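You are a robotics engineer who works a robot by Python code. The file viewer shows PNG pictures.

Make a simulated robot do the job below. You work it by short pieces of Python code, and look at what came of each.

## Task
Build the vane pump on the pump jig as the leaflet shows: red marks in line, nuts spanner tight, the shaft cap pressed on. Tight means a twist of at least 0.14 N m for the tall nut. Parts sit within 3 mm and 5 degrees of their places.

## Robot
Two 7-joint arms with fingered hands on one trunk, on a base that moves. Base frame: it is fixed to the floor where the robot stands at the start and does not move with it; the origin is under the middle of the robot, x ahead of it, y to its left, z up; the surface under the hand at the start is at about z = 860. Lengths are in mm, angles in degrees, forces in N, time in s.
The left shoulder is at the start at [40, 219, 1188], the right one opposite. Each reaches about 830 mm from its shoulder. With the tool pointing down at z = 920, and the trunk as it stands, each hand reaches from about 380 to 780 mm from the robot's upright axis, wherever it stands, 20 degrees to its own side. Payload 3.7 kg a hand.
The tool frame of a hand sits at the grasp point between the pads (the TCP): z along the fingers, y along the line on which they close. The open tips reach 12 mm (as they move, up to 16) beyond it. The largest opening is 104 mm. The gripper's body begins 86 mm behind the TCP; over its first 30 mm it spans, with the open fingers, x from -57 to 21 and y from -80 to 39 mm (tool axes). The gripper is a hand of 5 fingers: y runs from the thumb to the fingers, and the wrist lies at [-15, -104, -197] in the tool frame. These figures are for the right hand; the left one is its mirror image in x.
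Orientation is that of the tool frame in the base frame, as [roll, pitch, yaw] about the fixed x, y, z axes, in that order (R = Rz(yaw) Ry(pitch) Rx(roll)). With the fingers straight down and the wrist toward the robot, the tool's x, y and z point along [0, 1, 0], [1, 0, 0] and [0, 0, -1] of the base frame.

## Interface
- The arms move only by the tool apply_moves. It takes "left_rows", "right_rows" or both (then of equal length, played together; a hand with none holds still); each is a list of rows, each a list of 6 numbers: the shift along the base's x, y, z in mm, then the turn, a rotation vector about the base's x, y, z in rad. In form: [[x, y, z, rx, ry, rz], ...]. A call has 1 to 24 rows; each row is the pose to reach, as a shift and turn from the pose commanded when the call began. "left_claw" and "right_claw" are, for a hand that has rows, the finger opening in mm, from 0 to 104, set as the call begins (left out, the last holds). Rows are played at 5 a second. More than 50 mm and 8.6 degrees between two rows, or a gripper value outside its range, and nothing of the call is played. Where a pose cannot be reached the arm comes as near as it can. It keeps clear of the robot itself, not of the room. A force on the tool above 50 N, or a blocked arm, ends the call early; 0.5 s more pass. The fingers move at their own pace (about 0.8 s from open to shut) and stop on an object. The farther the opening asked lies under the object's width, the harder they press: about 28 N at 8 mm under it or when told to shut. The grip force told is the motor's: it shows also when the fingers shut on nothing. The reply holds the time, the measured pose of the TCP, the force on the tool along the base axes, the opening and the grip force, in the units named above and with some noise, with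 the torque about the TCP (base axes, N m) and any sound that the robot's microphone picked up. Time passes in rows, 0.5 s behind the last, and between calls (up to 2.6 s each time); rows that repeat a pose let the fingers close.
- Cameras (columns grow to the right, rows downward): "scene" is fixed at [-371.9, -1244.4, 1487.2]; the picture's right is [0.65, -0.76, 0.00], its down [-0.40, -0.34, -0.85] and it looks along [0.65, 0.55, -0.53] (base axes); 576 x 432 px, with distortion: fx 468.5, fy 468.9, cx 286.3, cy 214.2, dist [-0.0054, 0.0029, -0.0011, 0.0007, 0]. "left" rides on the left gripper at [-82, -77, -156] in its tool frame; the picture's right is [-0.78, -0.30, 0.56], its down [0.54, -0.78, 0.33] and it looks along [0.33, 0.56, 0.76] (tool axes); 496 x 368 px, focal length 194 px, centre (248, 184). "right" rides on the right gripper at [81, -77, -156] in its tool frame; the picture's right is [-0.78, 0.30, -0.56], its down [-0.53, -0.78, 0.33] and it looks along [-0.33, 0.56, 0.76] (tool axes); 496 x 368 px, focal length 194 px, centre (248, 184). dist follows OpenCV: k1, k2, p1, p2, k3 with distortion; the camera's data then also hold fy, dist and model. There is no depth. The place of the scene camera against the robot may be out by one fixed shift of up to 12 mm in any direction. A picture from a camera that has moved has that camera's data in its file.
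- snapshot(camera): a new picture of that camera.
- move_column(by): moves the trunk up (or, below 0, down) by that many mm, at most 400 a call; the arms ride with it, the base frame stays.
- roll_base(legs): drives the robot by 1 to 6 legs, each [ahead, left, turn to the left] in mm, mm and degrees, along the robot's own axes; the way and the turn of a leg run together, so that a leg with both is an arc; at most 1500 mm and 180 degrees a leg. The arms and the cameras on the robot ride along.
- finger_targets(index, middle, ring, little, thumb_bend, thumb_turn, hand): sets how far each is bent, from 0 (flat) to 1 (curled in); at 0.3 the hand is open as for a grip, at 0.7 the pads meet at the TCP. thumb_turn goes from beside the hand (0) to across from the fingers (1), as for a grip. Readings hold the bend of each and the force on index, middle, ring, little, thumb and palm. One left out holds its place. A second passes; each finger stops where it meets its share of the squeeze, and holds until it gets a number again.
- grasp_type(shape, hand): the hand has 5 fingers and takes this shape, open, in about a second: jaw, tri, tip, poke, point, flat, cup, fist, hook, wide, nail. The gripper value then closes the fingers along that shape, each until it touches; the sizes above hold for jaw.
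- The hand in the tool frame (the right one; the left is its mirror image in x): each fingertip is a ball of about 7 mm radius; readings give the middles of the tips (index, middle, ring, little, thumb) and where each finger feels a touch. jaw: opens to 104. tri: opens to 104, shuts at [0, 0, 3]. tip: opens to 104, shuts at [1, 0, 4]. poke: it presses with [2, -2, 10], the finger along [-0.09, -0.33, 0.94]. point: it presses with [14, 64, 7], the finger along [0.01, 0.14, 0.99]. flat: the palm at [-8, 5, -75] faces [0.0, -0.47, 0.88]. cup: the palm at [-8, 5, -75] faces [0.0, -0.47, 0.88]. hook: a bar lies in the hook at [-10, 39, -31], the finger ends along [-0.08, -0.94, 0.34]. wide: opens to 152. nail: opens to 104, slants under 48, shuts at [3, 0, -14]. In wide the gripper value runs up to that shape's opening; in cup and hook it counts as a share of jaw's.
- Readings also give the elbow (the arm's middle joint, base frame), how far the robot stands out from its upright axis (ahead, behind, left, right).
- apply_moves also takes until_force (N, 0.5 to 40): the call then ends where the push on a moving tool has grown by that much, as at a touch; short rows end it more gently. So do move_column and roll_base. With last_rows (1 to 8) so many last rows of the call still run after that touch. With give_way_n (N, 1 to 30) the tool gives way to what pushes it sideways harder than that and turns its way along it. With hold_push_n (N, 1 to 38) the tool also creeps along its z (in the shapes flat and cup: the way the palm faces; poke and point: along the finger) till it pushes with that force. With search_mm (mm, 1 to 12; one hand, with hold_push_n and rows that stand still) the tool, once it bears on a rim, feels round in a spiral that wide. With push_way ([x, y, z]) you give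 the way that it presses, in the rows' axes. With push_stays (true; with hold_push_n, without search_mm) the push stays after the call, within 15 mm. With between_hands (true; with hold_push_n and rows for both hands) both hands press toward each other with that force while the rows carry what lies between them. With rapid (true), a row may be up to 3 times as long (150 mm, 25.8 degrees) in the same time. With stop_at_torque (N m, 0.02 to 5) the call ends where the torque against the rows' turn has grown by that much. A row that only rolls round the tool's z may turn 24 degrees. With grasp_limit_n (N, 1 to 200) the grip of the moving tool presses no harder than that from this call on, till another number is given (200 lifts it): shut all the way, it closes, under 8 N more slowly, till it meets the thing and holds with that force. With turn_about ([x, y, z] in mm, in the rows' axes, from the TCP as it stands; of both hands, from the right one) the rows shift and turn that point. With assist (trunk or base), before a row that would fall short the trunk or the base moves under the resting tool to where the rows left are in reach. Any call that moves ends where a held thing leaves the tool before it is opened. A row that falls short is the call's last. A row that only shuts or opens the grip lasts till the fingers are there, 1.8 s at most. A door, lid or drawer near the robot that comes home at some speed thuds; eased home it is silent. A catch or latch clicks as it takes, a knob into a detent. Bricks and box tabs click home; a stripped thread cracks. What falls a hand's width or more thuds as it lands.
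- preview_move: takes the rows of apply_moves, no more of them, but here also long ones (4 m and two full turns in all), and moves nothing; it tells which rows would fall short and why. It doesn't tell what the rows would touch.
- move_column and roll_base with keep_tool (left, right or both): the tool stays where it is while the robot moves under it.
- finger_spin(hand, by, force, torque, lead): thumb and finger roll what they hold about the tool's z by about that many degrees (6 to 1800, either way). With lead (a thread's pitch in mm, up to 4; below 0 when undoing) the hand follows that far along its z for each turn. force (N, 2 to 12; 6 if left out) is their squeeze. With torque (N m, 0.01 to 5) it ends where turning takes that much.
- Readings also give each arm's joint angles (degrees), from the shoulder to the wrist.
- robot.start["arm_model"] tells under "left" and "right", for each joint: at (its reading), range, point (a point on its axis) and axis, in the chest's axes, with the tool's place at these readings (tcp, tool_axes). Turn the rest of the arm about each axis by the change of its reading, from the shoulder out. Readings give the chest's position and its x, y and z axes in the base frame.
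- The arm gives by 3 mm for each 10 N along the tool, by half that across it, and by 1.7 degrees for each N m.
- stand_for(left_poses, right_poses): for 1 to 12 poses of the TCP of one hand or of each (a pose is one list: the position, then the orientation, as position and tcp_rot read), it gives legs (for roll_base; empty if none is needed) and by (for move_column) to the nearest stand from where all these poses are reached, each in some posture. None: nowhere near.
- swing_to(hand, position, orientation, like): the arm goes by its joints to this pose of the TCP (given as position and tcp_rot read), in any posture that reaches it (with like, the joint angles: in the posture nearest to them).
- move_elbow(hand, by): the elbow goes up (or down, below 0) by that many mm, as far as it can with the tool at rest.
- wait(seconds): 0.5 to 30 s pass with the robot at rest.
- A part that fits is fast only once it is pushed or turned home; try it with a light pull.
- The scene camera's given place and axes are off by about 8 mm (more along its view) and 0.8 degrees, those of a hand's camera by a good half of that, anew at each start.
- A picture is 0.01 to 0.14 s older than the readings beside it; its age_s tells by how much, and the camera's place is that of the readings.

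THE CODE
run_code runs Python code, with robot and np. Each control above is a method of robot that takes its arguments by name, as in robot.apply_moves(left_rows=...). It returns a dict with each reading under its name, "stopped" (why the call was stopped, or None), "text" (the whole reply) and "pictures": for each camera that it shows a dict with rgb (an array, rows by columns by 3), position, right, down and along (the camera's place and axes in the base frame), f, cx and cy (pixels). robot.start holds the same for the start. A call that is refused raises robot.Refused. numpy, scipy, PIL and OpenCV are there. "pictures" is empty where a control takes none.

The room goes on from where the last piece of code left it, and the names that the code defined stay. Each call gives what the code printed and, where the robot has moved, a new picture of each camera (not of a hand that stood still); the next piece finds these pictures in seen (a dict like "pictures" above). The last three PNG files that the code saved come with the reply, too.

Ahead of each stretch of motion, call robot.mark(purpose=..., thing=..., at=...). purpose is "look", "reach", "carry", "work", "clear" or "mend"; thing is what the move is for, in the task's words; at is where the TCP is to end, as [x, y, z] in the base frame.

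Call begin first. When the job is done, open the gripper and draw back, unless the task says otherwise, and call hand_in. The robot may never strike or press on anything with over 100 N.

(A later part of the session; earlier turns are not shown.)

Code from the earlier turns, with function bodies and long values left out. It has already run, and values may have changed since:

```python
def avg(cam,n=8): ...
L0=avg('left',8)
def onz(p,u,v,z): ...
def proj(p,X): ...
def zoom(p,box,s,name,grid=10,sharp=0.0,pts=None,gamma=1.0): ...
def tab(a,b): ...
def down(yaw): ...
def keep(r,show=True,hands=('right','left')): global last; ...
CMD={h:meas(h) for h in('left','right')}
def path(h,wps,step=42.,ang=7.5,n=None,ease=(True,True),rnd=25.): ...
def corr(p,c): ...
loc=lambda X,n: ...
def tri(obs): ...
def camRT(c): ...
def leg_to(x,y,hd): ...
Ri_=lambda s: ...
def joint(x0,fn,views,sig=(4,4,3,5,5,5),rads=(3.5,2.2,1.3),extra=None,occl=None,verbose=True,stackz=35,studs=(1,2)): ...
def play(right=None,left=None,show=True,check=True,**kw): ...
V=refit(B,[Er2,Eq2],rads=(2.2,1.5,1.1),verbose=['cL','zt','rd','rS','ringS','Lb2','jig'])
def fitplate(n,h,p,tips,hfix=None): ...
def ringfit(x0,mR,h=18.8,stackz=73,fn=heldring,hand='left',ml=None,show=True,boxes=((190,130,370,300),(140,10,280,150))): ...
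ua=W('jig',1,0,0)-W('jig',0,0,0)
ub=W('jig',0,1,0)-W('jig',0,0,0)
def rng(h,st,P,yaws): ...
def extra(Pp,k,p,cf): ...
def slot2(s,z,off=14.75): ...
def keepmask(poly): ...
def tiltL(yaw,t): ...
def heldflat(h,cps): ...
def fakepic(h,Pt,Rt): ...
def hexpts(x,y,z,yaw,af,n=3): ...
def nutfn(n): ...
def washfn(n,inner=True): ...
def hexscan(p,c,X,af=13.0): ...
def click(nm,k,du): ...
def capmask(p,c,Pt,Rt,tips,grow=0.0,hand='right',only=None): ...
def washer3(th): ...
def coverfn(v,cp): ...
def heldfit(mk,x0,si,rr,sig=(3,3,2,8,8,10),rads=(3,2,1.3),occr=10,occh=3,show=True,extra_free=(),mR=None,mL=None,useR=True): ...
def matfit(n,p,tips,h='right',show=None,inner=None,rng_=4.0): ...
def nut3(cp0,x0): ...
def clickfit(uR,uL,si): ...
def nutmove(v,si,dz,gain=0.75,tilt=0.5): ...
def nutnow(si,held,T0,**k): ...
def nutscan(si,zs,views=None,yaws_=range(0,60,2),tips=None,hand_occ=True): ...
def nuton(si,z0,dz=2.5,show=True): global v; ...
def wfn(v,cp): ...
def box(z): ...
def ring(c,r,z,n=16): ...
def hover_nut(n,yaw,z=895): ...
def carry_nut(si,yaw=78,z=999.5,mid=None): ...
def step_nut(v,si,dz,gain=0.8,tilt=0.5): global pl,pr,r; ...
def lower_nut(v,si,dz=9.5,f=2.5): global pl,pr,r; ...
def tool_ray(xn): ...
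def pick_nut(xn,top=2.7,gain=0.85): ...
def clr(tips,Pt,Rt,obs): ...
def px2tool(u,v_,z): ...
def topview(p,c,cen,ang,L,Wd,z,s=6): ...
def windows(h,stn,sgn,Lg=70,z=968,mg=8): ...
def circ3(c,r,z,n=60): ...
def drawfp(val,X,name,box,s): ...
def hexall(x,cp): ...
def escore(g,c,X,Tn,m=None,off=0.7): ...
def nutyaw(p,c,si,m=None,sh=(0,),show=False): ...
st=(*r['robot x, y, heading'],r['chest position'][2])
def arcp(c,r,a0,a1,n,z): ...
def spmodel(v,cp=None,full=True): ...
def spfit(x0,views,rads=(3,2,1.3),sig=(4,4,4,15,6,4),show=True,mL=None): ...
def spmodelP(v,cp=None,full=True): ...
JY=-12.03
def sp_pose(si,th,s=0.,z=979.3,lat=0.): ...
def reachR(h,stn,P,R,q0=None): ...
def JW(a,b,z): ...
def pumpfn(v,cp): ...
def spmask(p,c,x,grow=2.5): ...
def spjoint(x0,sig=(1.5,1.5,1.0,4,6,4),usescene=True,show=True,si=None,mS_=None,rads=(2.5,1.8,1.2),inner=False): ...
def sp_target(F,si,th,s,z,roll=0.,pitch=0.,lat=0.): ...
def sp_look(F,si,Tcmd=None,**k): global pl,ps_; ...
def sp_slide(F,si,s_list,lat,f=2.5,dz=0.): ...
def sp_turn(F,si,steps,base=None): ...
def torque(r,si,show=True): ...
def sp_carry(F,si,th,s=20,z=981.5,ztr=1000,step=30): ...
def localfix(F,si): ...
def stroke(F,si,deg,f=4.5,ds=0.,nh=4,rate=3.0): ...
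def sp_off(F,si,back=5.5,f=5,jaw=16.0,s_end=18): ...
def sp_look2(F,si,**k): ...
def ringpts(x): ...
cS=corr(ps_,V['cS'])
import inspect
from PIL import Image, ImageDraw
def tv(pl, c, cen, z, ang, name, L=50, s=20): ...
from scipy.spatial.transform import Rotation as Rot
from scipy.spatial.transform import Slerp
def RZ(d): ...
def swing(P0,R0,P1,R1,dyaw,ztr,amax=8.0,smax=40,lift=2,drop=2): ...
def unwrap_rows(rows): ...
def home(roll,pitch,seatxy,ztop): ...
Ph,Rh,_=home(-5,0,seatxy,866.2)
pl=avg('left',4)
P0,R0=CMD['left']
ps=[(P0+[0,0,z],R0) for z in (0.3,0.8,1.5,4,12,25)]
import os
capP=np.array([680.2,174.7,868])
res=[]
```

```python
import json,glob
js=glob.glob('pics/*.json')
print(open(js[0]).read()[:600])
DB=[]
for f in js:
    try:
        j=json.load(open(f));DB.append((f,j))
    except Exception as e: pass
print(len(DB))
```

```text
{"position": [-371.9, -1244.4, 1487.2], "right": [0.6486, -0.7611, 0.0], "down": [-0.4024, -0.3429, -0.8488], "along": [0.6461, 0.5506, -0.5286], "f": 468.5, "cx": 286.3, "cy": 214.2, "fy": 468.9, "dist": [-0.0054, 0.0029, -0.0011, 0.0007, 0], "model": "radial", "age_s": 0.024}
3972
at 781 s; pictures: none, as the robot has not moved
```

```python
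def rank(Pt,n=8,mind=40):
    res=[]
    for f,j in DB:
        if 'scene' in f: continue
        d=Pt-np.array(j['position']);z=d@np.array(j['along'])
        if z<=0: continue
        u=j['cx']+j['f']*(d@np.array(j['right']))/z;w=j['cy']+j['f']*(d@np.array(j['down']))/z
        if 15<u<481 and 15<w<353: res.append((j['f']/z,f,u,w,np.array(j['position'])))
    res.sort(key=lambda x:-x[0])
    out=[]
    for x in res:
        if all(np.linalg.norm(x[4]-y[4])>mind for y in out): out.append(x)
        if len(out)>=n: break
    return out
rc=rank(capP,12)
tiles=[]
for s_,f,u,w,pos in rc:
    print(round(s_,2),f,round(u),round(w),np.round(pos))
    im=Image.open(f.replace('.json','.png')).convert('RGB')
    tiles.append(im.crop((int(u)-25,int(w)-25,int(u)+25,int(w)+25)).resize((300,300),Image.BICUBIC))
M=Image.new('RGB',(1200,900))
for i,t in enumerate(tiles): M.paste(t,((i%4)*300,(i//4)*300))
M.save('a.png')
```

```text
0.56 pics/591_left.json 59 328 [ 331. -213. 1028.]
0.5 pics/578_left.json 98 322 [ 333. -209. 1087.]
0.35 pics/567_left.json 84 314 [ 230. -435. 1151.]
0.34 pics/2535_left.json 18 333 [ 164. -606. 1162.]
0.27 pics/1267_left.json 33 280 [  98. -734. 1127.]
0.27 pics/000_left.json 225 191 [ 280. -140. 1369.]
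0.26 pics/2391_left.json 93 255 [ 206. -621. 1191.]
0.25 pics/758_left.json 66 276 [  96. -750. 1170.]
0.24 pics/549_left.json 80 275 [  90. -755. 1092.]
0.23 pics/2412_left.json 46 309 [ 138. -970. 1191.]
0.2 pics/813_left.json 101 175 [ 122. -836. 1169.]
0.2 pics/2265_right.json 393 86 [  48. -942. 1032.]
at 781 s; pictures: a.png
```

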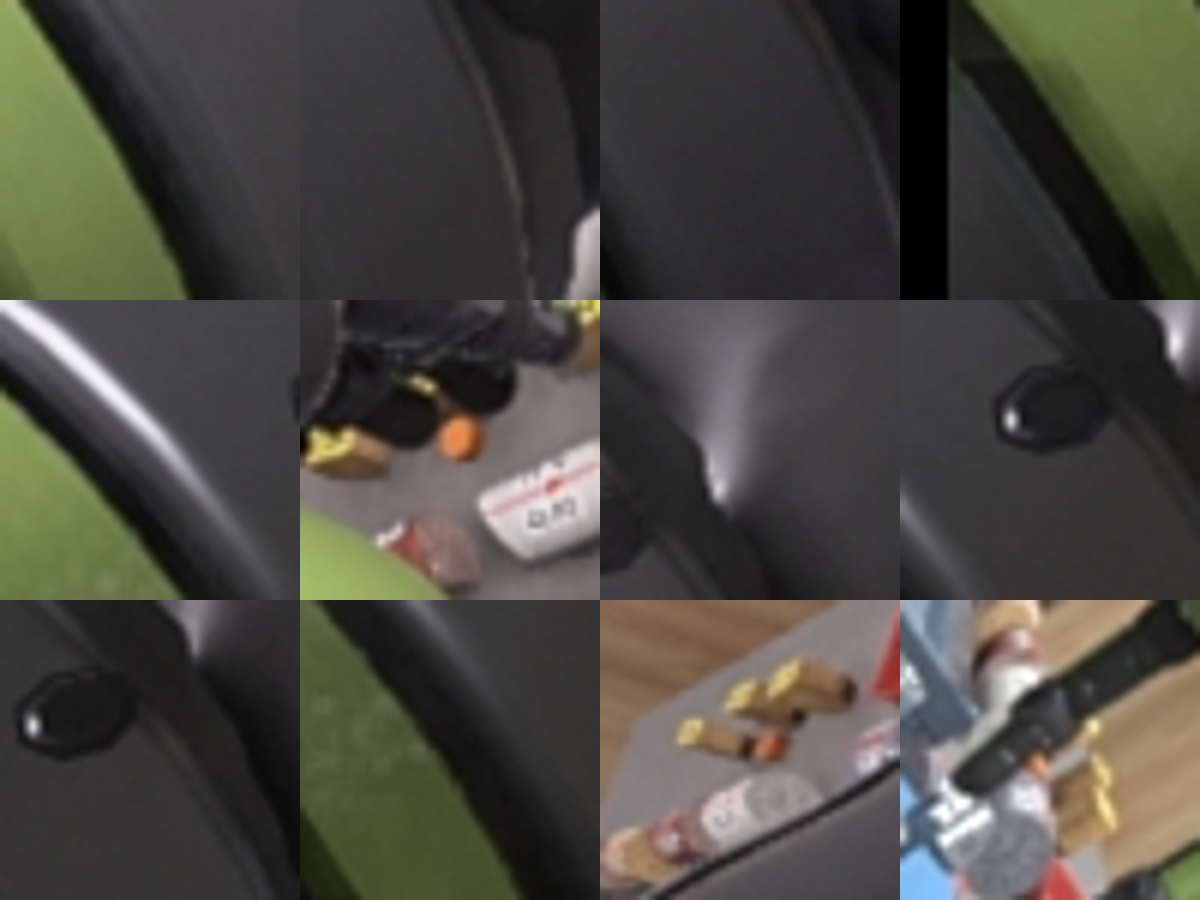

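```python
zoom(L0,(165,140,295,250),8,'a.png',gamma=0.9)
zoom(cS,(130,70,260,170),8,'b.png',gamma=0.9)
# leaflet step 13
P13=JW(225,-20,900)
rl=rank(P13,10,mind=30)
for s_,f,u,w,pos in rl: print(round(s_,2),f,round(u),round(w),np.round(pos))
tiles=[]
for s_,f,u,w,pos in rl[:9]:
    im=Image.open(f.replace('.json','.png')).convert('RGB')
    tiles.append(im.crop((int(u)-80,int(w)-80,int(u)+80,int(w)+80)).resize((400,400),Image.BICUBIC))
M=Image.new('RGB',(1200,1200))
for i,t in enumerate(tiles): M.paste(t,((i%3)*400,(i//3)*400))
M.save('c.png')
```

```text
0.97 pics/061_right.json 85 24 [ 182. -828. 1092.]
0.84 pics/198_right.json 230 44 [ 322. -981. 1035.]
0.83 pics/272_right.json 189 19 [ 132. -771. 1051.]
0.82 pics/3862_left.json 29 276 [  257. -1048.  1060.]
0.81 pics/2861_left.json 201 327 [ 242. -706. 1150.]
0.74 pics/259_right.json 186 42 [ 130. -768. 1083.]
0.74 pics/205_right.json 218 66 [ 319. -987. 1071.]
0.72 pics/2446_left.json 60 289 [  220. -1085.  1008.]
0.7 pics/387_right.json 154 43 [ 119. -805. 1115.]
0.65 pics/3734_left.json 239 70 [ 214. -616. 1153.]
at 781 s; pictures: a.png, b.png, c.png
```

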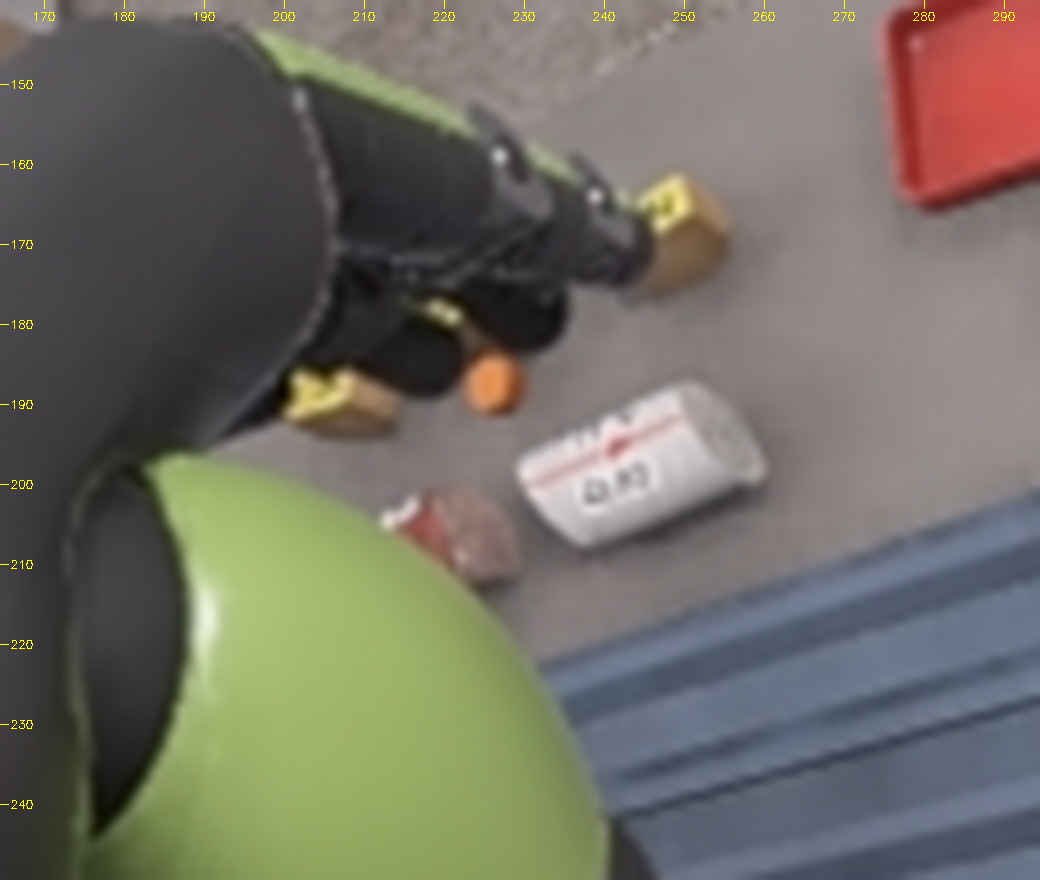

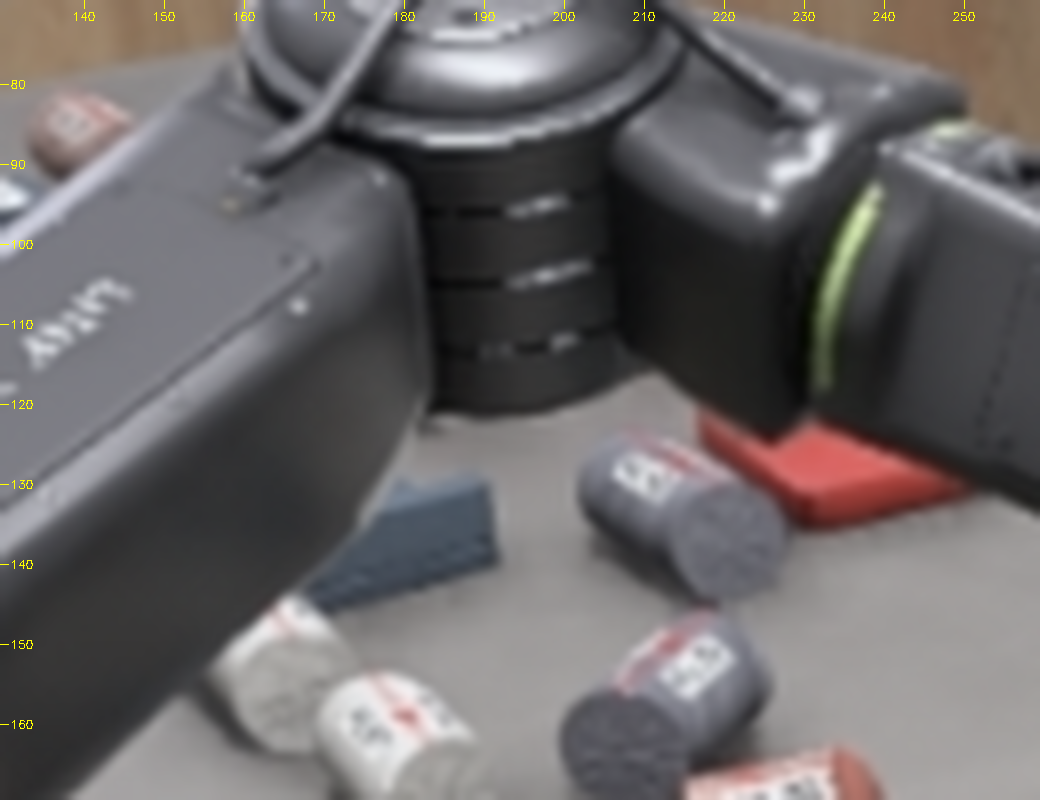

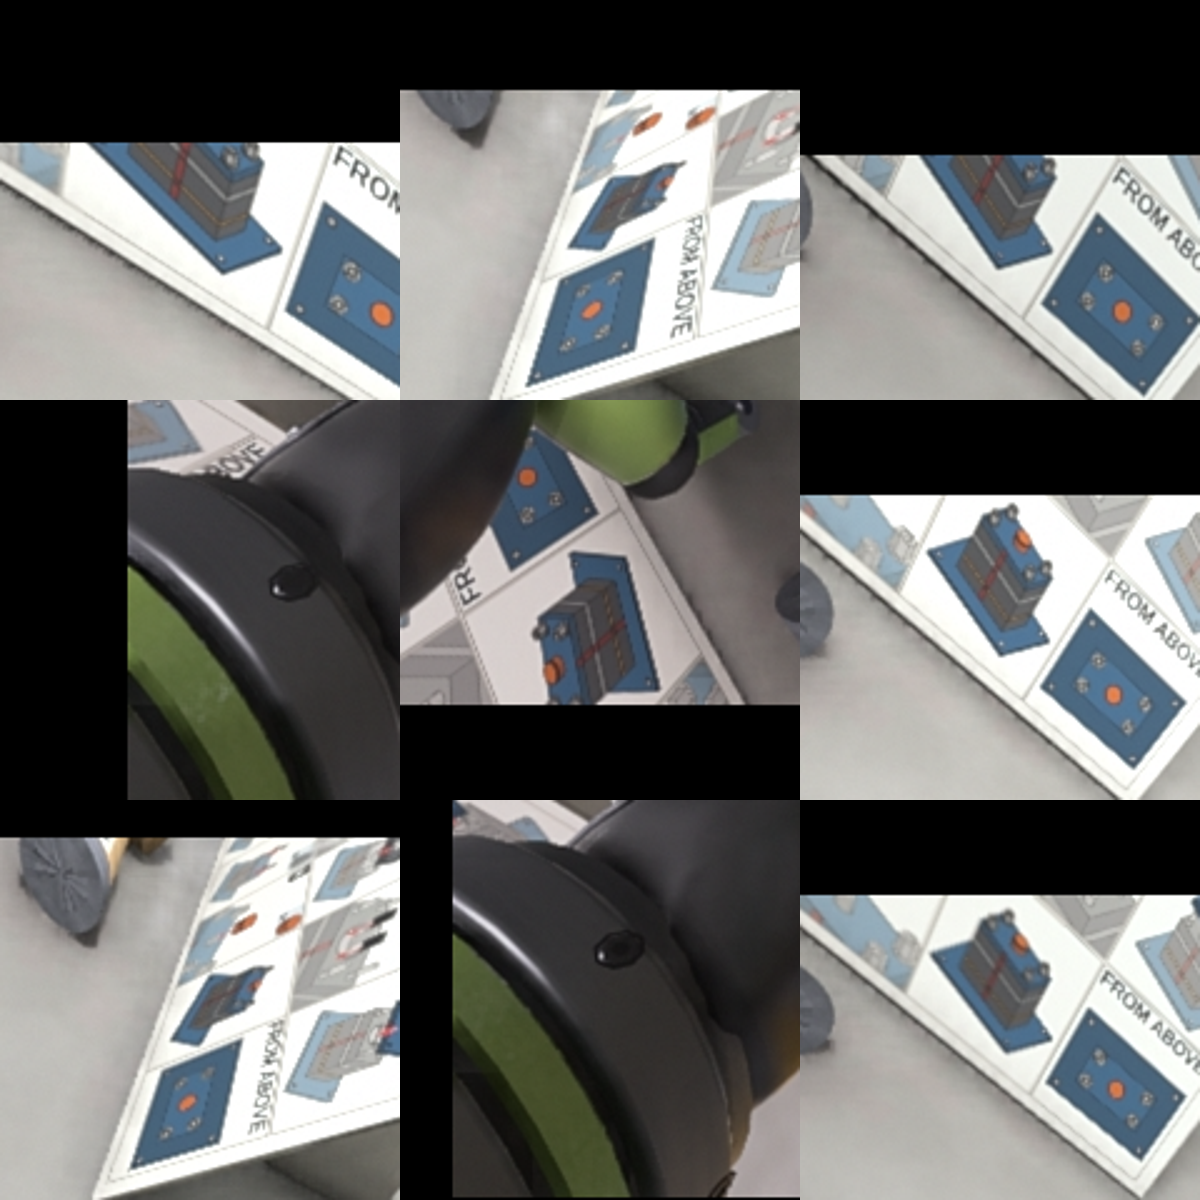

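```python
import cv2
def avgfiles(f0,tol=0.3):
    j0=dict(DB)[f0];cam=f0.split('_')[-1]
    ims=[np.asarray(Image.open(f.replace('.json','.png')).convert('RGB'),np.float32) for f,j in DB if f.endswith(cam) and np.linalg.norm(np.array(j['position'])-j0['position'])<tol and np.linalg.norm(np.array(j['right'])-j0['right'])<0.003]
    p={k:(np.array(v) if isinstance(v,list) else v) for k,v in j0.items()};p['rgbf']=np.mean(ims,0);p['rgb']=p['rgbf'].astype(np.uint8);print(f0,len(ims));return p
def rect(p,o,e1,e2,L1,L2,s):
    g1=np.arange(int(L1*s))/s;g2=np.arange(int(L2*s))[::-1]/s
    X,Y=np.meshgrid(g1,g2);P=o+X[...,None]*e1+Y[...,None]*e2
    d=P-p['position'];zz=d@p['along']
    uu=p['cx']+p['f']*(d@p['right'])/zz;vv=p['cy']+p['f']*(d@p['down'])/zz
    return np.clip(cv2.remap(p['rgbf'].astype(np.float32),uu.astype(np.float32),vv.astype(np.float32),cv2.INTER_CUBIC),0,255).astype(np.uint8)
o=np.array(JW(210,130,860));e1=-np.r_[np.array(ub)[:2],0];e2=np.r_[np.array(ua)[:2]*np.sin(np.radians(30)),np.cos(np.radians(30))]
ims=[]
for f in ['pics/3734_left.json','pics/259_right.json','pics/2861_left.json']:
    p_=avgfiles(f);ims.append(rect(p_,o,e1,e2,260,115,5))
Image.fromarray(np.vstack(ims)).save('a.png')
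ps_sc=avg('scene',10)
zoom(ps_sc,(130,70,260,150),9,'b.png',gamma=0.9)
```

```text
pics/3734_left.json 19
pics/259_right.json 5
pics/2861_left.json 11
at 781 s; pictures: a.png, b.png
```

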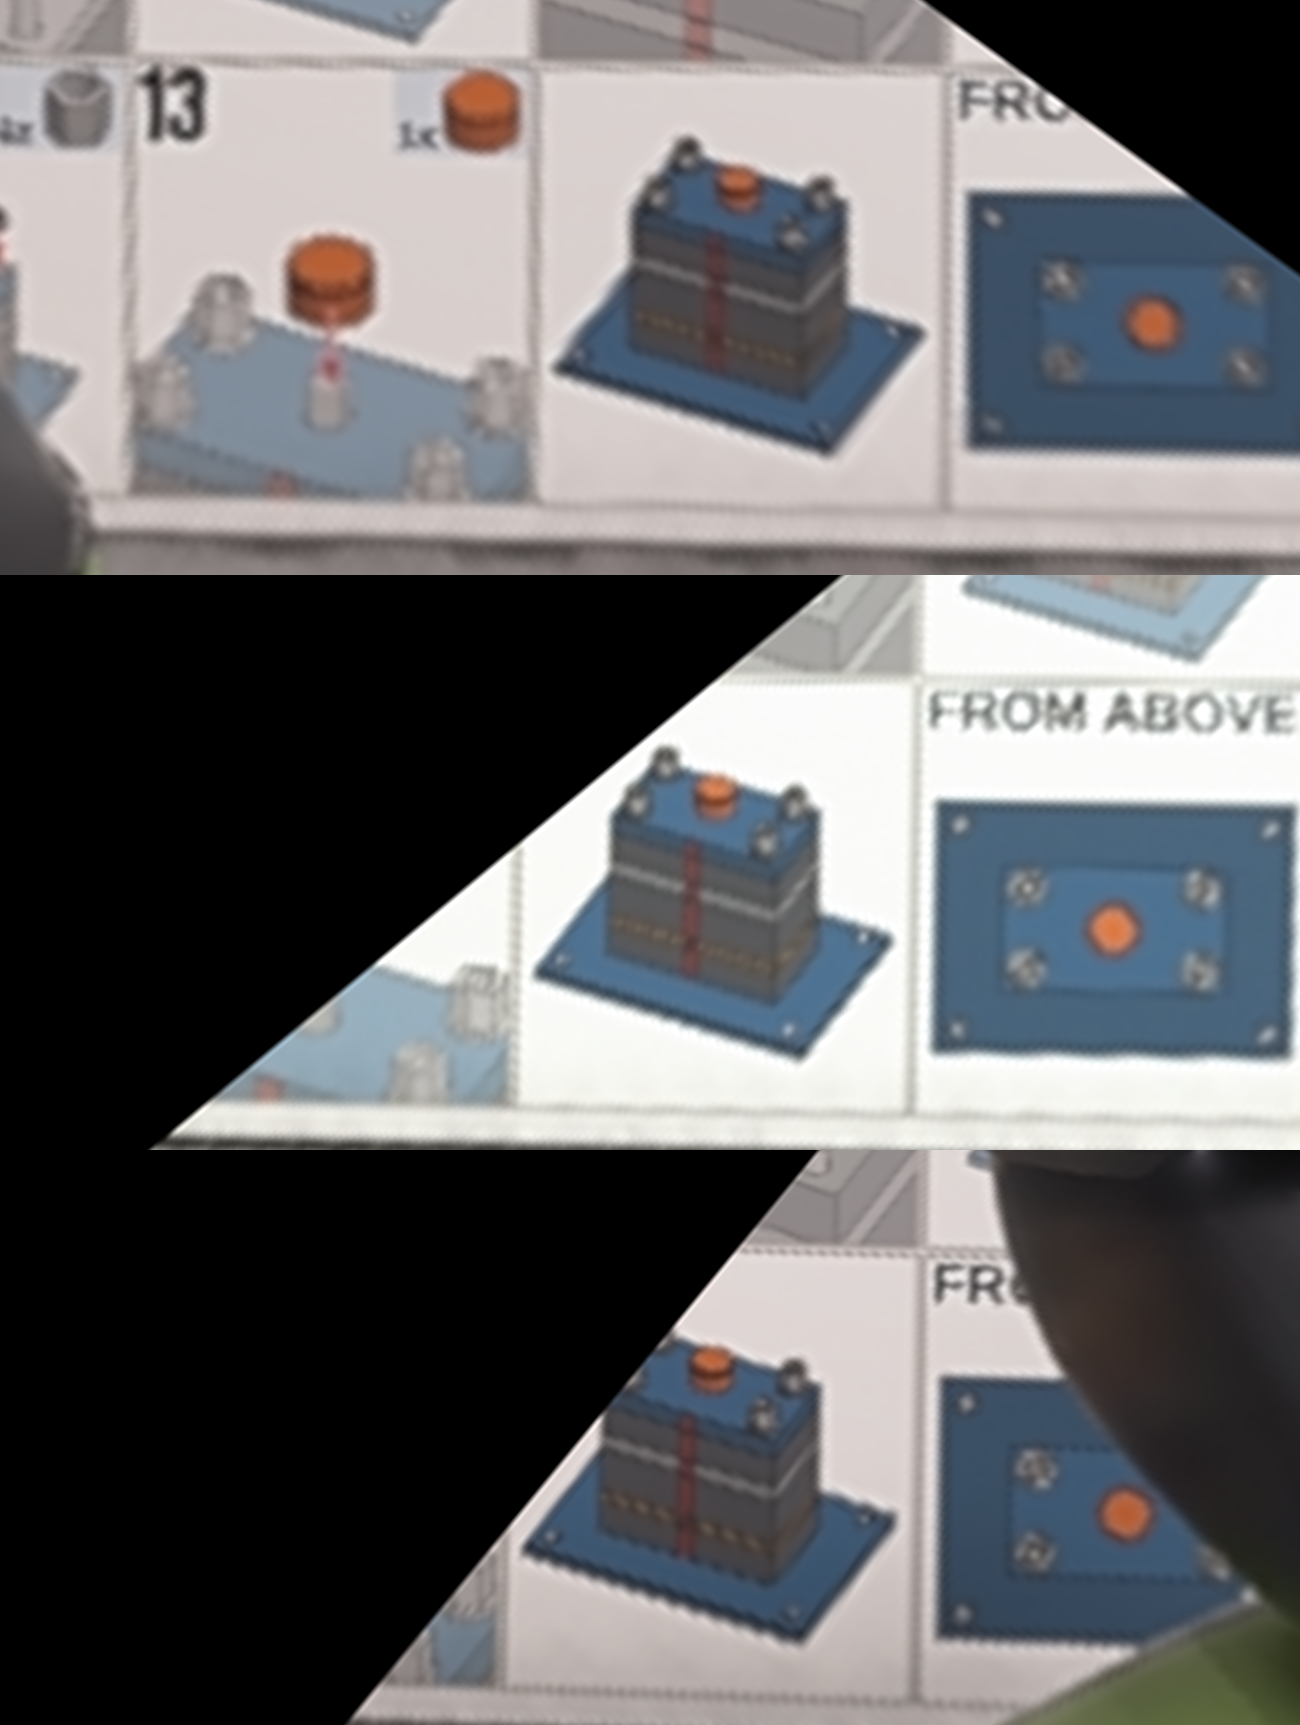

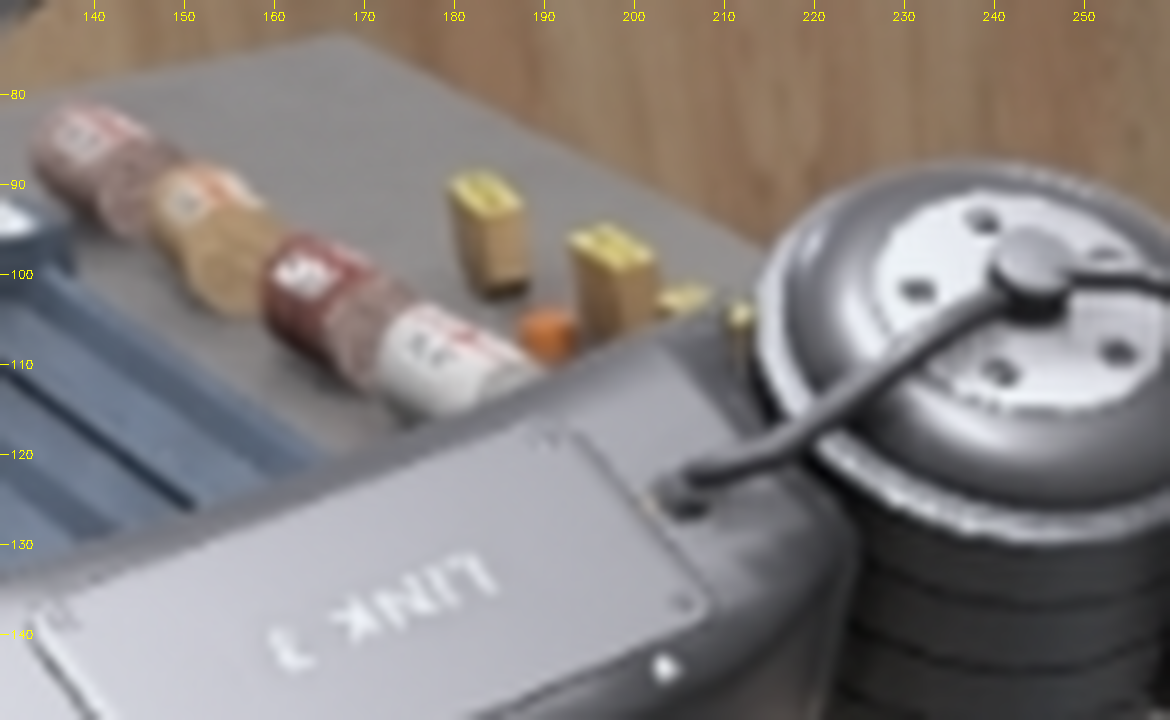

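```python
sf=sorted([f for f,j in DB if 'scene' in f],key=lambda f:int(f.split('/')[1].split('_')[0]))
print(len(sf))
box=(120,65,270,155)
A=np.array([np.asarray(Image.open(f.replace('.json','.png')).convert('RGB').crop(box),np.float32) for f in sf])
br=A[:,20:65,45:110].mean((1,2,3))
rg=(A[:,20:65,45:110,0]-A[:,20:65,45:110,2]).mean((1,2))
o_=np.argsort(-rg)
print(np.round(rg[o_[::len(o_)//20]],1))
good=o_[:150]
print([sf[i] for i in good[:5]])
med=np.median(A[good],0)
pc=dict(ps_sc);full=ps_sc['rgbf'].copy();full[box[1]:box[3],box[0]:box[2]]=med;pc['rgbf']=full;pc['rgb']=full.astype(np.uint8);pc.pop('coef',None)
SCAP=pc
zoom(pc,(150,80,240,135),13,'a.png',gamma=0.9)
p813=avgfiles('pics/813_left.json');zoom(p813,(65,140,135,205),14,'b.png',gamma=0.9)
```

```text
808
[22.6 22.  14.8 13.3 10.2  9.5  5.6  4.7  3.8  3.2  2.1  1.9  1.4  0.9  0.8  0.1 -0.7 -1.  -1.3 -1.7 -3.2]
['pics/2518_scene.json', 'pics/037_scene.json', 'pics/2521_scene.json', 'pics/2479_scene.json', 'pics/2462_scene.json']
pics/813_left.json 25
at 781 s; pictures: a.png, b.png
```

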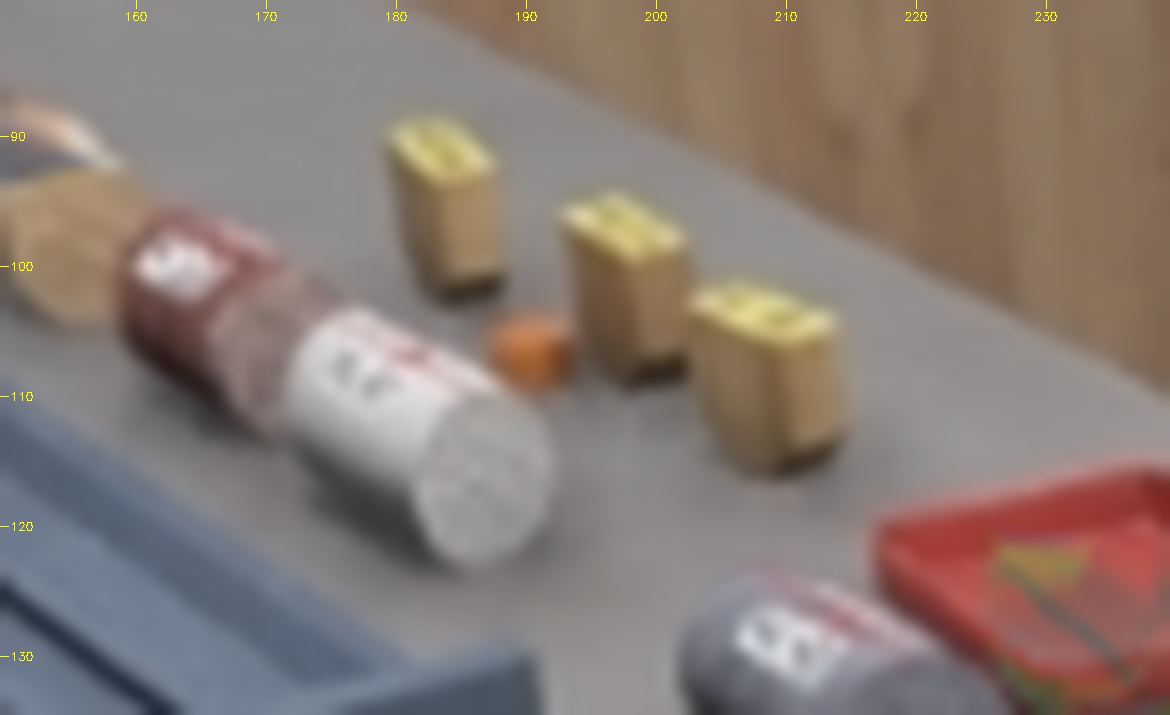

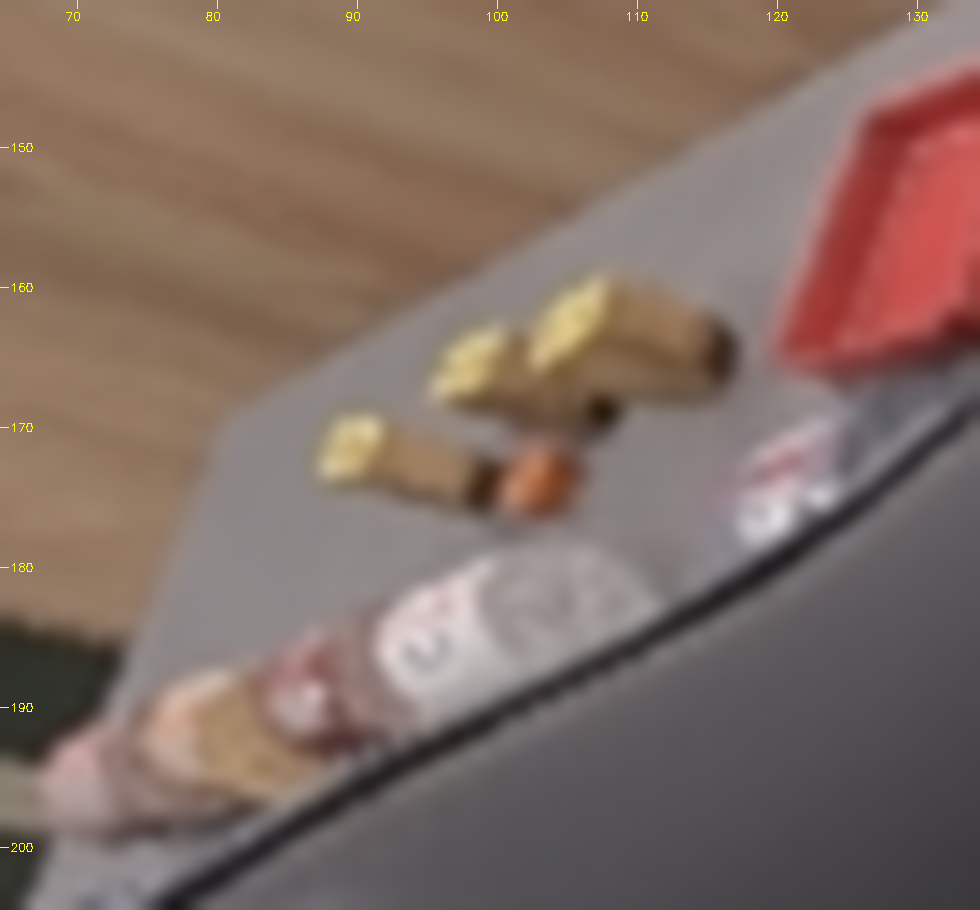

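```python
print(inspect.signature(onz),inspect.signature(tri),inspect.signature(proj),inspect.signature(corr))
cs=corr(SCAP,V['cS']);c0=corr(L0,V['cL']);c8=corr(p813,V['cL'])
def J(X): return np.round(loc(np.array(X),'jig'),1)
try:
    for nm,us,u0,u8 in [('cap',(190.5,106.8),(226.3,187.3),(103.0,173.7)),('blk1 top',(183.7,91.2),(204,188.5),(89.6,171.5)),('blk2 top',(197.8,97.2),None,(97.8,165.6)),('blk3 top',(208.6,103.6),(247.5,165),(105.3,162.7))]:
        obs=[(cs,us)]+([(c0,u0)] if u0 else [])+[(c8,u8)]
        A_=np.zeros((3,3));b_=np.zeros(3)
        for c_,u in obs:
            X=np.array(onz(c_,u,860.0)).ravel();d=X-c_['position'];d/=np.linalg.norm(d)
            w=(c_['f']/np.linalg.norm(X-c_['position']))**2
            Mx=np.eye(3)-np.outer(d,d);A_+=w*Mx;b_+=w*Mx@c_['position']
        X=np.linalg.solve(A_,b_);print(nm,np.round(X,1),J(X))
except Exception as e:
    import traceback;traceback.print_exc()
```

```text
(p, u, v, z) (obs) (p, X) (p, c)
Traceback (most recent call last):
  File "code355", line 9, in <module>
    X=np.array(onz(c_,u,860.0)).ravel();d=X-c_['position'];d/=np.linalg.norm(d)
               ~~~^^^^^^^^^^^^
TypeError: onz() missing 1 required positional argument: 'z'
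at 781 s; pictures: none, as the robot has not moved
```

```python
def tri2(obs):
    A_=np.zeros((3,3));b_=np.zeros(3)
    for c_,u in obs:
        X=np.array(onz(c_,u[0],u[1],860.0)).ravel();d=X-c_['position'];d/=np.linalg.norm(d)
        w=(c_['f']/np.linalg.norm(X-c_['position']))**2
        Mx=np.eye(3)-np.outer(d,d);A_+=w*Mx;b_+=w*Mx@c_['position']
    return np.linalg.solve(A_,b_)
for nm,us,u0,u8 in [('cap',(190.5,106.8),(226.3,187.3),(103.0,173.7)),('blk1 top',(183.7,91.2),(204,188.5),(89.6,171.5)),('blk2 top',(197.8,97.2),(220,178.5),(97.8,165.6)),('blk3 top',(208.6,103.6),(247.5,165),(105.3,162.7)),('core end',(186.8,116.6),(254.5,193.5),(104.8,183))]:
    X=tri2([(cs,us)]+([(c0,u0)] if u0 else [])+[(c8,u8)]);print(nm,np.round(X,1),J(X))
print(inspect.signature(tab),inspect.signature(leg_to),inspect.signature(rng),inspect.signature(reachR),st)
def tv2(p,c,cen,z,ang,name,L=300,s=3.2,gamma=0.8,tick=20):
    n=int(L*s)
    u=np.array([np.cos(np.radians(ang)),np.sin(np.radians(ang))]);v=np.array([-u[1],u[0]])
    g=(np.arange(n)-n/2)/s
    X,Y=np.meshgrid(g,-g)
    P=np.stack([cen[0]+X*u[0]+Y*v[0],cen[1]+X*u[1]+Y*v[1],np.full_like(X,z)],-1).reshape(-1,3)
    uv=np.array(proj(c,P));uv=uv if uv.shape[-1]==2 else uv.T
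    src=p['rgbf'] if 'rgbf' in p else p['rgb']
    im=cv2.remap(src.astype(np.float32),uv[:,0].reshape(n,n).astype(np.float32),uv[:,1].reshape(n,n).astype(np.float32),cv2.INTER_CUBIC)
    I=Image.fromarray((np.clip(im/255,0,1)**gamma*255).astype(np.uint8));D=ImageDraw.Draw(I)
    for k in range(-int(L/2)//tick*tick,int(L/2)+1,tick):
        D.line([(n/2+k*s,0),(n/2+k*s,10)],fill=(255,255,0));D.text((n/2+k*s+2,10),str(k),fill=(255,255,0))
        D.line([(0,n/2-k*s),(10,n/2-k*s)],fill=(255,255,0));D.text((12,n/2-k*s-5),str(k),fill=(255,255,0))
        for m in range(-int(L/2)//tick*tick,int(L/2)+1,tick): D.point([(n/2+k*s,n/2-m*s)],fill=(0,255,0))
    I.save(name)
tv2(L0,c0,[680,175],895,JY,'a.png');tv2(SCAP,cs,[680,175],903,JY,'b.png')
```

```text
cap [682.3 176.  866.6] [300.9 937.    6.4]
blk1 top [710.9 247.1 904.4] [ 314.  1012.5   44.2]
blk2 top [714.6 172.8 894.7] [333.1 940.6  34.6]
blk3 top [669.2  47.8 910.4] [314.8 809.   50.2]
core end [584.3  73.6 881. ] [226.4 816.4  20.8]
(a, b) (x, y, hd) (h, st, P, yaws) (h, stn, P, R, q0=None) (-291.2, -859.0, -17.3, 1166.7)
at 781 s; pictures: a.png, b.png
```

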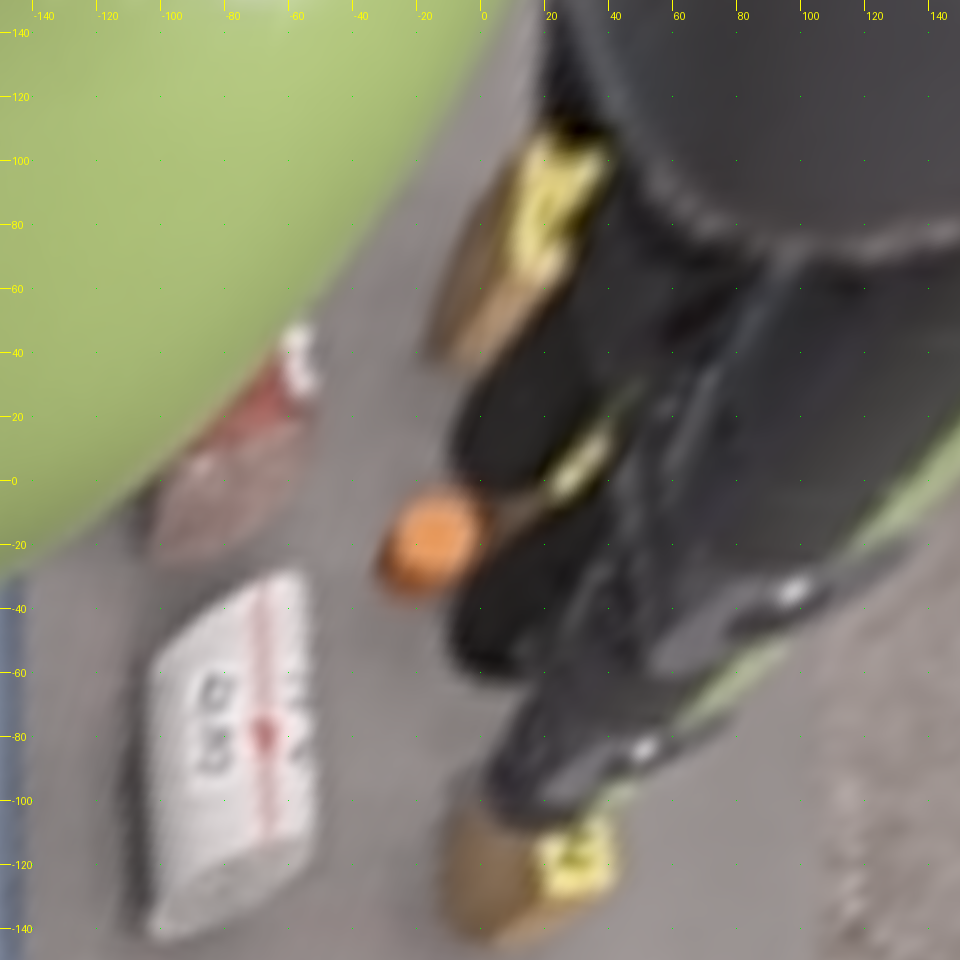

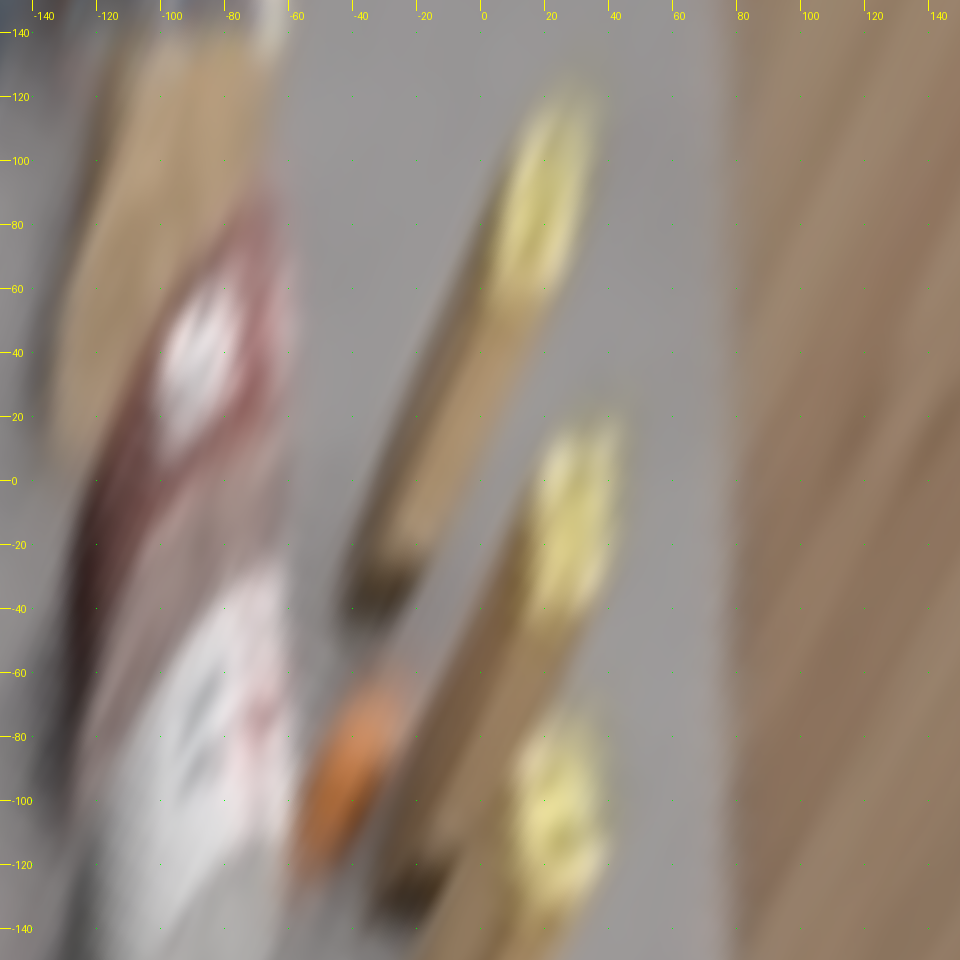

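```python
capP=np.array([681.5,175.5,873.])
print(rng('left',st,np.array([314,-1011,880.]),[82,120]))
print(reachR('left',st,np.array([314,-1011,880.]),down(82)))
import time
t0=time.time()
for b in (520,600,680,760):
    for hd in (-20,-5,10,25):
        x,y=tab(-345,b)[:2]
        print(b,hd,rng('left',(x,y,hd,1166.7),capP,[140,155,168,180]),rng('left',(x,y,hd,1166.7),capP+[0,0,90],[155,168]))
print(time.time()-t0)
```

```text
[35, 20]
(array([ 74.25,  12.04, -81.46,  70.3 ,  39.05, -75.84,  71.02]), np.float64(3.6627059228708096e-13), np.float64(35.04297719435242))
520 -20 [33, 26, -1, -1] [19, -1]
520 -5 [37, 14, -1, -1] [26, -1]
520 10 [-1, -1, -1, -1] [-1, -1]
520 25 [-1, -1, -1, -1] [-1, -1]
600 -20 [27, 20, -1, -1] [15, -1]
600 -5 [33, 25, -1, -1] [22, -1]
600 10 [-1, -1, -1, -1] [-1, -1]
600 25 [-1, -1, -1, -1] [-1, -1]
680 -20 [21, 16, -1, -1] [12, -1]
680 -5 [28, 21, -1, -1] [18, -1]
680 10 [-1, -1, -1, -1] [-1, -1]
680 25 [-1, -1, -1, -1] [-1, -1]
760 -20 [18, 13, -1, -1] [10, -1]
760 -5 [20, -1, -1, -1] [6, -1]
760 10 [-1, -1, -1, -1] [-1, -1]
760 25 [-1, -1, -1, -1] [-1, -1]
3.5222301483154297
at 781 s; pictures: none, as the robot has not moved
```

```python
for a,b,hd in [(-345,500,-17.3),(-345,540,-17.3),(-345,540,-12),(-345,570,-12),(-345,600,-12),(-360,560,-12)]:
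    x,y=tab(a,b)[:2]
    print(a,b,hd,rng('left',(x,y,hd,1166.7),capP,[140,148,154,160,164]),rng('left',(x,y,hd,1166.7),capP+[0,0,70],[140,150,160]),rng('left',(x,y,hd,1166.7),capP+[0,0,130],[140,150,160]))
def rob2base(s_,p):
    c,s=np.cos(np.radians(s_[2])),np.sin(np.radians(s_[2]));return np.array([s_[0]+c*p[0]-s*p[1],s_[1]+s*p[0]+c*p[1],p[2]])
for p in [(470,230,1040),(520,230,1040),(520,300,1040),(560,260,1040)]:
    P=rob2base(st,p);print(p,J(P),rng('left',st,P,[110,125,135,145]))
```

```text
-345 500 -17.3 [36, 32, 29, 27, 26] [30, 25, 21] [25, 21, 17]
-345 540 -17.3 [32, 28, 26, 24, 22] [27, 22, 18] [23, 18, 15]
-345 540 -12 [34, 30, 28, 26, 26] [28, 24, 21] [25, 21, 17]
-345 570 -12 [31, 28, 26, 24, 23] [26, 22, 19] [23, 19, 15]
-345 600 -12 [29, 26, 24, 22, 21] [24, 20, 17] [21, 17, 14]
-360 560 -12 [34, 31, 29, 26, 18] [29, 25, 22] [25, 21, 18]
(470, 230, 1040) [ 53.7 -92.3 179.8] [16, 12, 11, 10]
(520, 230, 1040) [103.5 -96.8 179.8] [19, 14, 12, 10]
(520, 300, 1040) [109.9 -27.1 179.8] [20, 14, 11, 9]
(560, 260, 1040) [146.  -70.6 179.8] [21, 16, 13, 10]
at 781 s; pictures: none, as the robot has not moved
```

```python
P0,R0=CMD['left']
PT=rob2base(st,(500,230,1045))
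sl=Slerp([0,1],Rot.from_matrix([R0,down(128)]))
ps=path('left',[(P0+[-5,10,85],sl(0.15).as_matrix()),(np.r_[(P0[:2]+PT[:2])/2,1030],sl(0.6).as_matrix()),(PT,down(128))],step=44,ang=7.5)
print(len(ps))
robot.mark(purpose='reach',thing='shaft cap',at=[float(x) for x in capP])
r=play(left=ps,left_claw=70)
r=robot.grasp_type(shape='tip',hand='left');keep(r)
x5,y5=tab(-345,510)[:2]
lg=leg_to(x5,y5,-17.3);print(lg,x5,y5)
print(r['text'])
```

```text
10
t 783.8 stopped: None
  left [252.7, -787.1, 1044.1] [-180.0, 0.1, 128.2] F [0.0, -0.5, -0.1] T [0.04, 0.0, -0.01] w 70.3 g 0.0 ff [0.1, 0.0, 0.0, 0.0, 0.0, 0.1]
  >> left joints allow a turn about the tool's z of: [250.0, -90.0]
t 784.7 stopped: None
  right [-80.5, -1269.1, 1095.5] [180.0, 0.2, 73.6] F [0.7, 0.5, 0.4] T [0.01, 0.0, 0.0] w 16.2 g 0.2 ff [0.0, 0.1, 0.1, 0.1, 0.0, 0.0]
  left [252.7, -787.3, 1043.9] [-180.0, 0.2, 128.1] F [-0.3, -0.8, 0.0] T [-0.02, -0.02, -0.01] w 92.2 g 0.0 ff [0.0, 0.0, 0.0, 0.1, 0.1, 0.0]
[19.3, 791.2, 0.0] -37.482346895878635 -109.31464411514071
clock: 784.7
left_position: [252.7, -787.3, 1043.9]
left_tcp_rot: [-180.0, 0.2, 128.1]
left_ft_force: [-0.3, -0.8, 0.0]
left_wrist_torque: [-0.02, -0.02, -0.01]
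left_width: 92.2
left_finger_force: 0.0
left_shape: tip
left_bend: [0.32, 0.93, 0.95, 0.96, 0.33, 0.97]
left_finger forces: [0.0, 0.0, 0.0, 0.1, 0.1, 0.0]
left_fingertips: [[-0.2, 58.5, 2.1], [9.1, -3.7, -46.8], [24.2, -7.5, -55.9], [35.3, -8.0, -61.1], [0.6, -59.6, 2.3]]
left_joint angles: [128.8, 33.8, -126.5, 106.5, 84.5, -87.7, 119.4]
left_elbow: [67.5, -574.6, 1325.8]
right_position: [-80.5, -1269.1, 1095.5]
right_tcp_rot: [180.0, 0.2, 73.6]
right_ft_force: [0.7, 0.5, 0.4]
right_wrist_torque: [0.01, 0.0, 0.0]
right_width: 16.2
right_finger_force: 0.2
right_shape: tip
right_bend: [0.63, 0.93, 0.95, 0.96, 0.63, 1.0]
right_finger forces: [0.0, 0.1, 0.1, 0.1, 0.0, 0.0]
right_fingertips: [[1.1, 15.2, 4.1], [-9.3, -3.9, -47.0], [-25.1, -7.4, -56.0], [-35.6, -7.8, -62.4], [-0.3, -15.9, 3.1]]
right_joint angles: [113.3, 93.5, -77.9, 139.2, 89.6, -88.0, 44.8]
right_elbow: [-418.7, -1385.6, 1173.0]
trunk travel left (down, up): [-403.0, 68.0]
robot x, y, heading: [-291.2, -859.0, -17.3]
stands out: [542.0, 342.0, 456.0, 605.0]
chest position: [-291.6, -863.8, 1167.3]
chest axes: [[0.9551, -0.2962, -0.0011], [0.2962, 0.9551, 0.0009], [0.0008, -0.0012, 1.0]]
at 785 s; pictures: scene, left
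```

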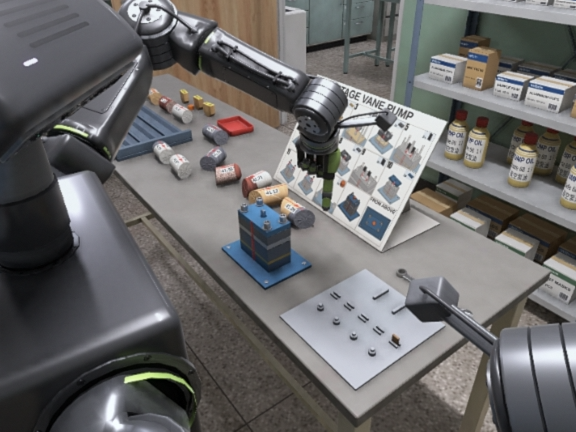

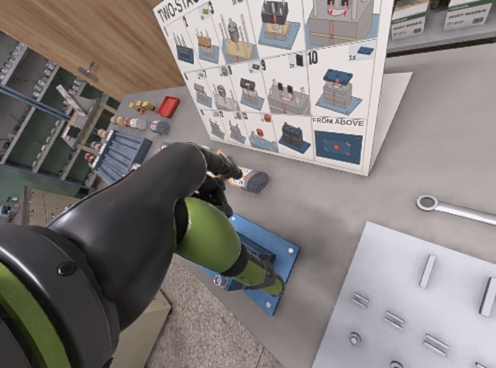

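```python
robot.mark(purpose='reach',thing='shaft cap',at=[float(x) for x in capP])
r=robot.roll_base(legs=[[float(x) for x in lg]]);keep(r)
print(r['robot x, y, heading'],r['chest position'],r['stopped'],r.get('sound'))
st=(*r['robot x, y, heading'],r['chest position'][2])
print(CMD['left'][0],CMD['right'][0])
```

```text
t 789.9 stopped: None
  right [169.1, -527.4, 1095.7] [179.9, 0.3, 74.9] F [0.6, 0.2, -0.9] T [-0.02, 0.01, 0.01] w 16.2 g 0.1 ff [0.0, 0.0, 0.0, 0.1, 0.0, 0.1]
  left [491.0, -40.2, 1044.7] [-179.9, 0.1, 129.3] F [-0.3, -0.2, -0.1] T [-0.02, 0.01, 0.01] w 97.6 g 0.1 ff [0.0, 0.1, 0.1, 0.0, 0.1, 0.0]
[-52.5, -124.0, -16.1] [-51.3, -123.9, 1166.4] None None
[ 254.58 -788.09 1045.  ] [  -79.6 -1269.7  1096.9]
at 790 s; pictures: scene, right, left
```

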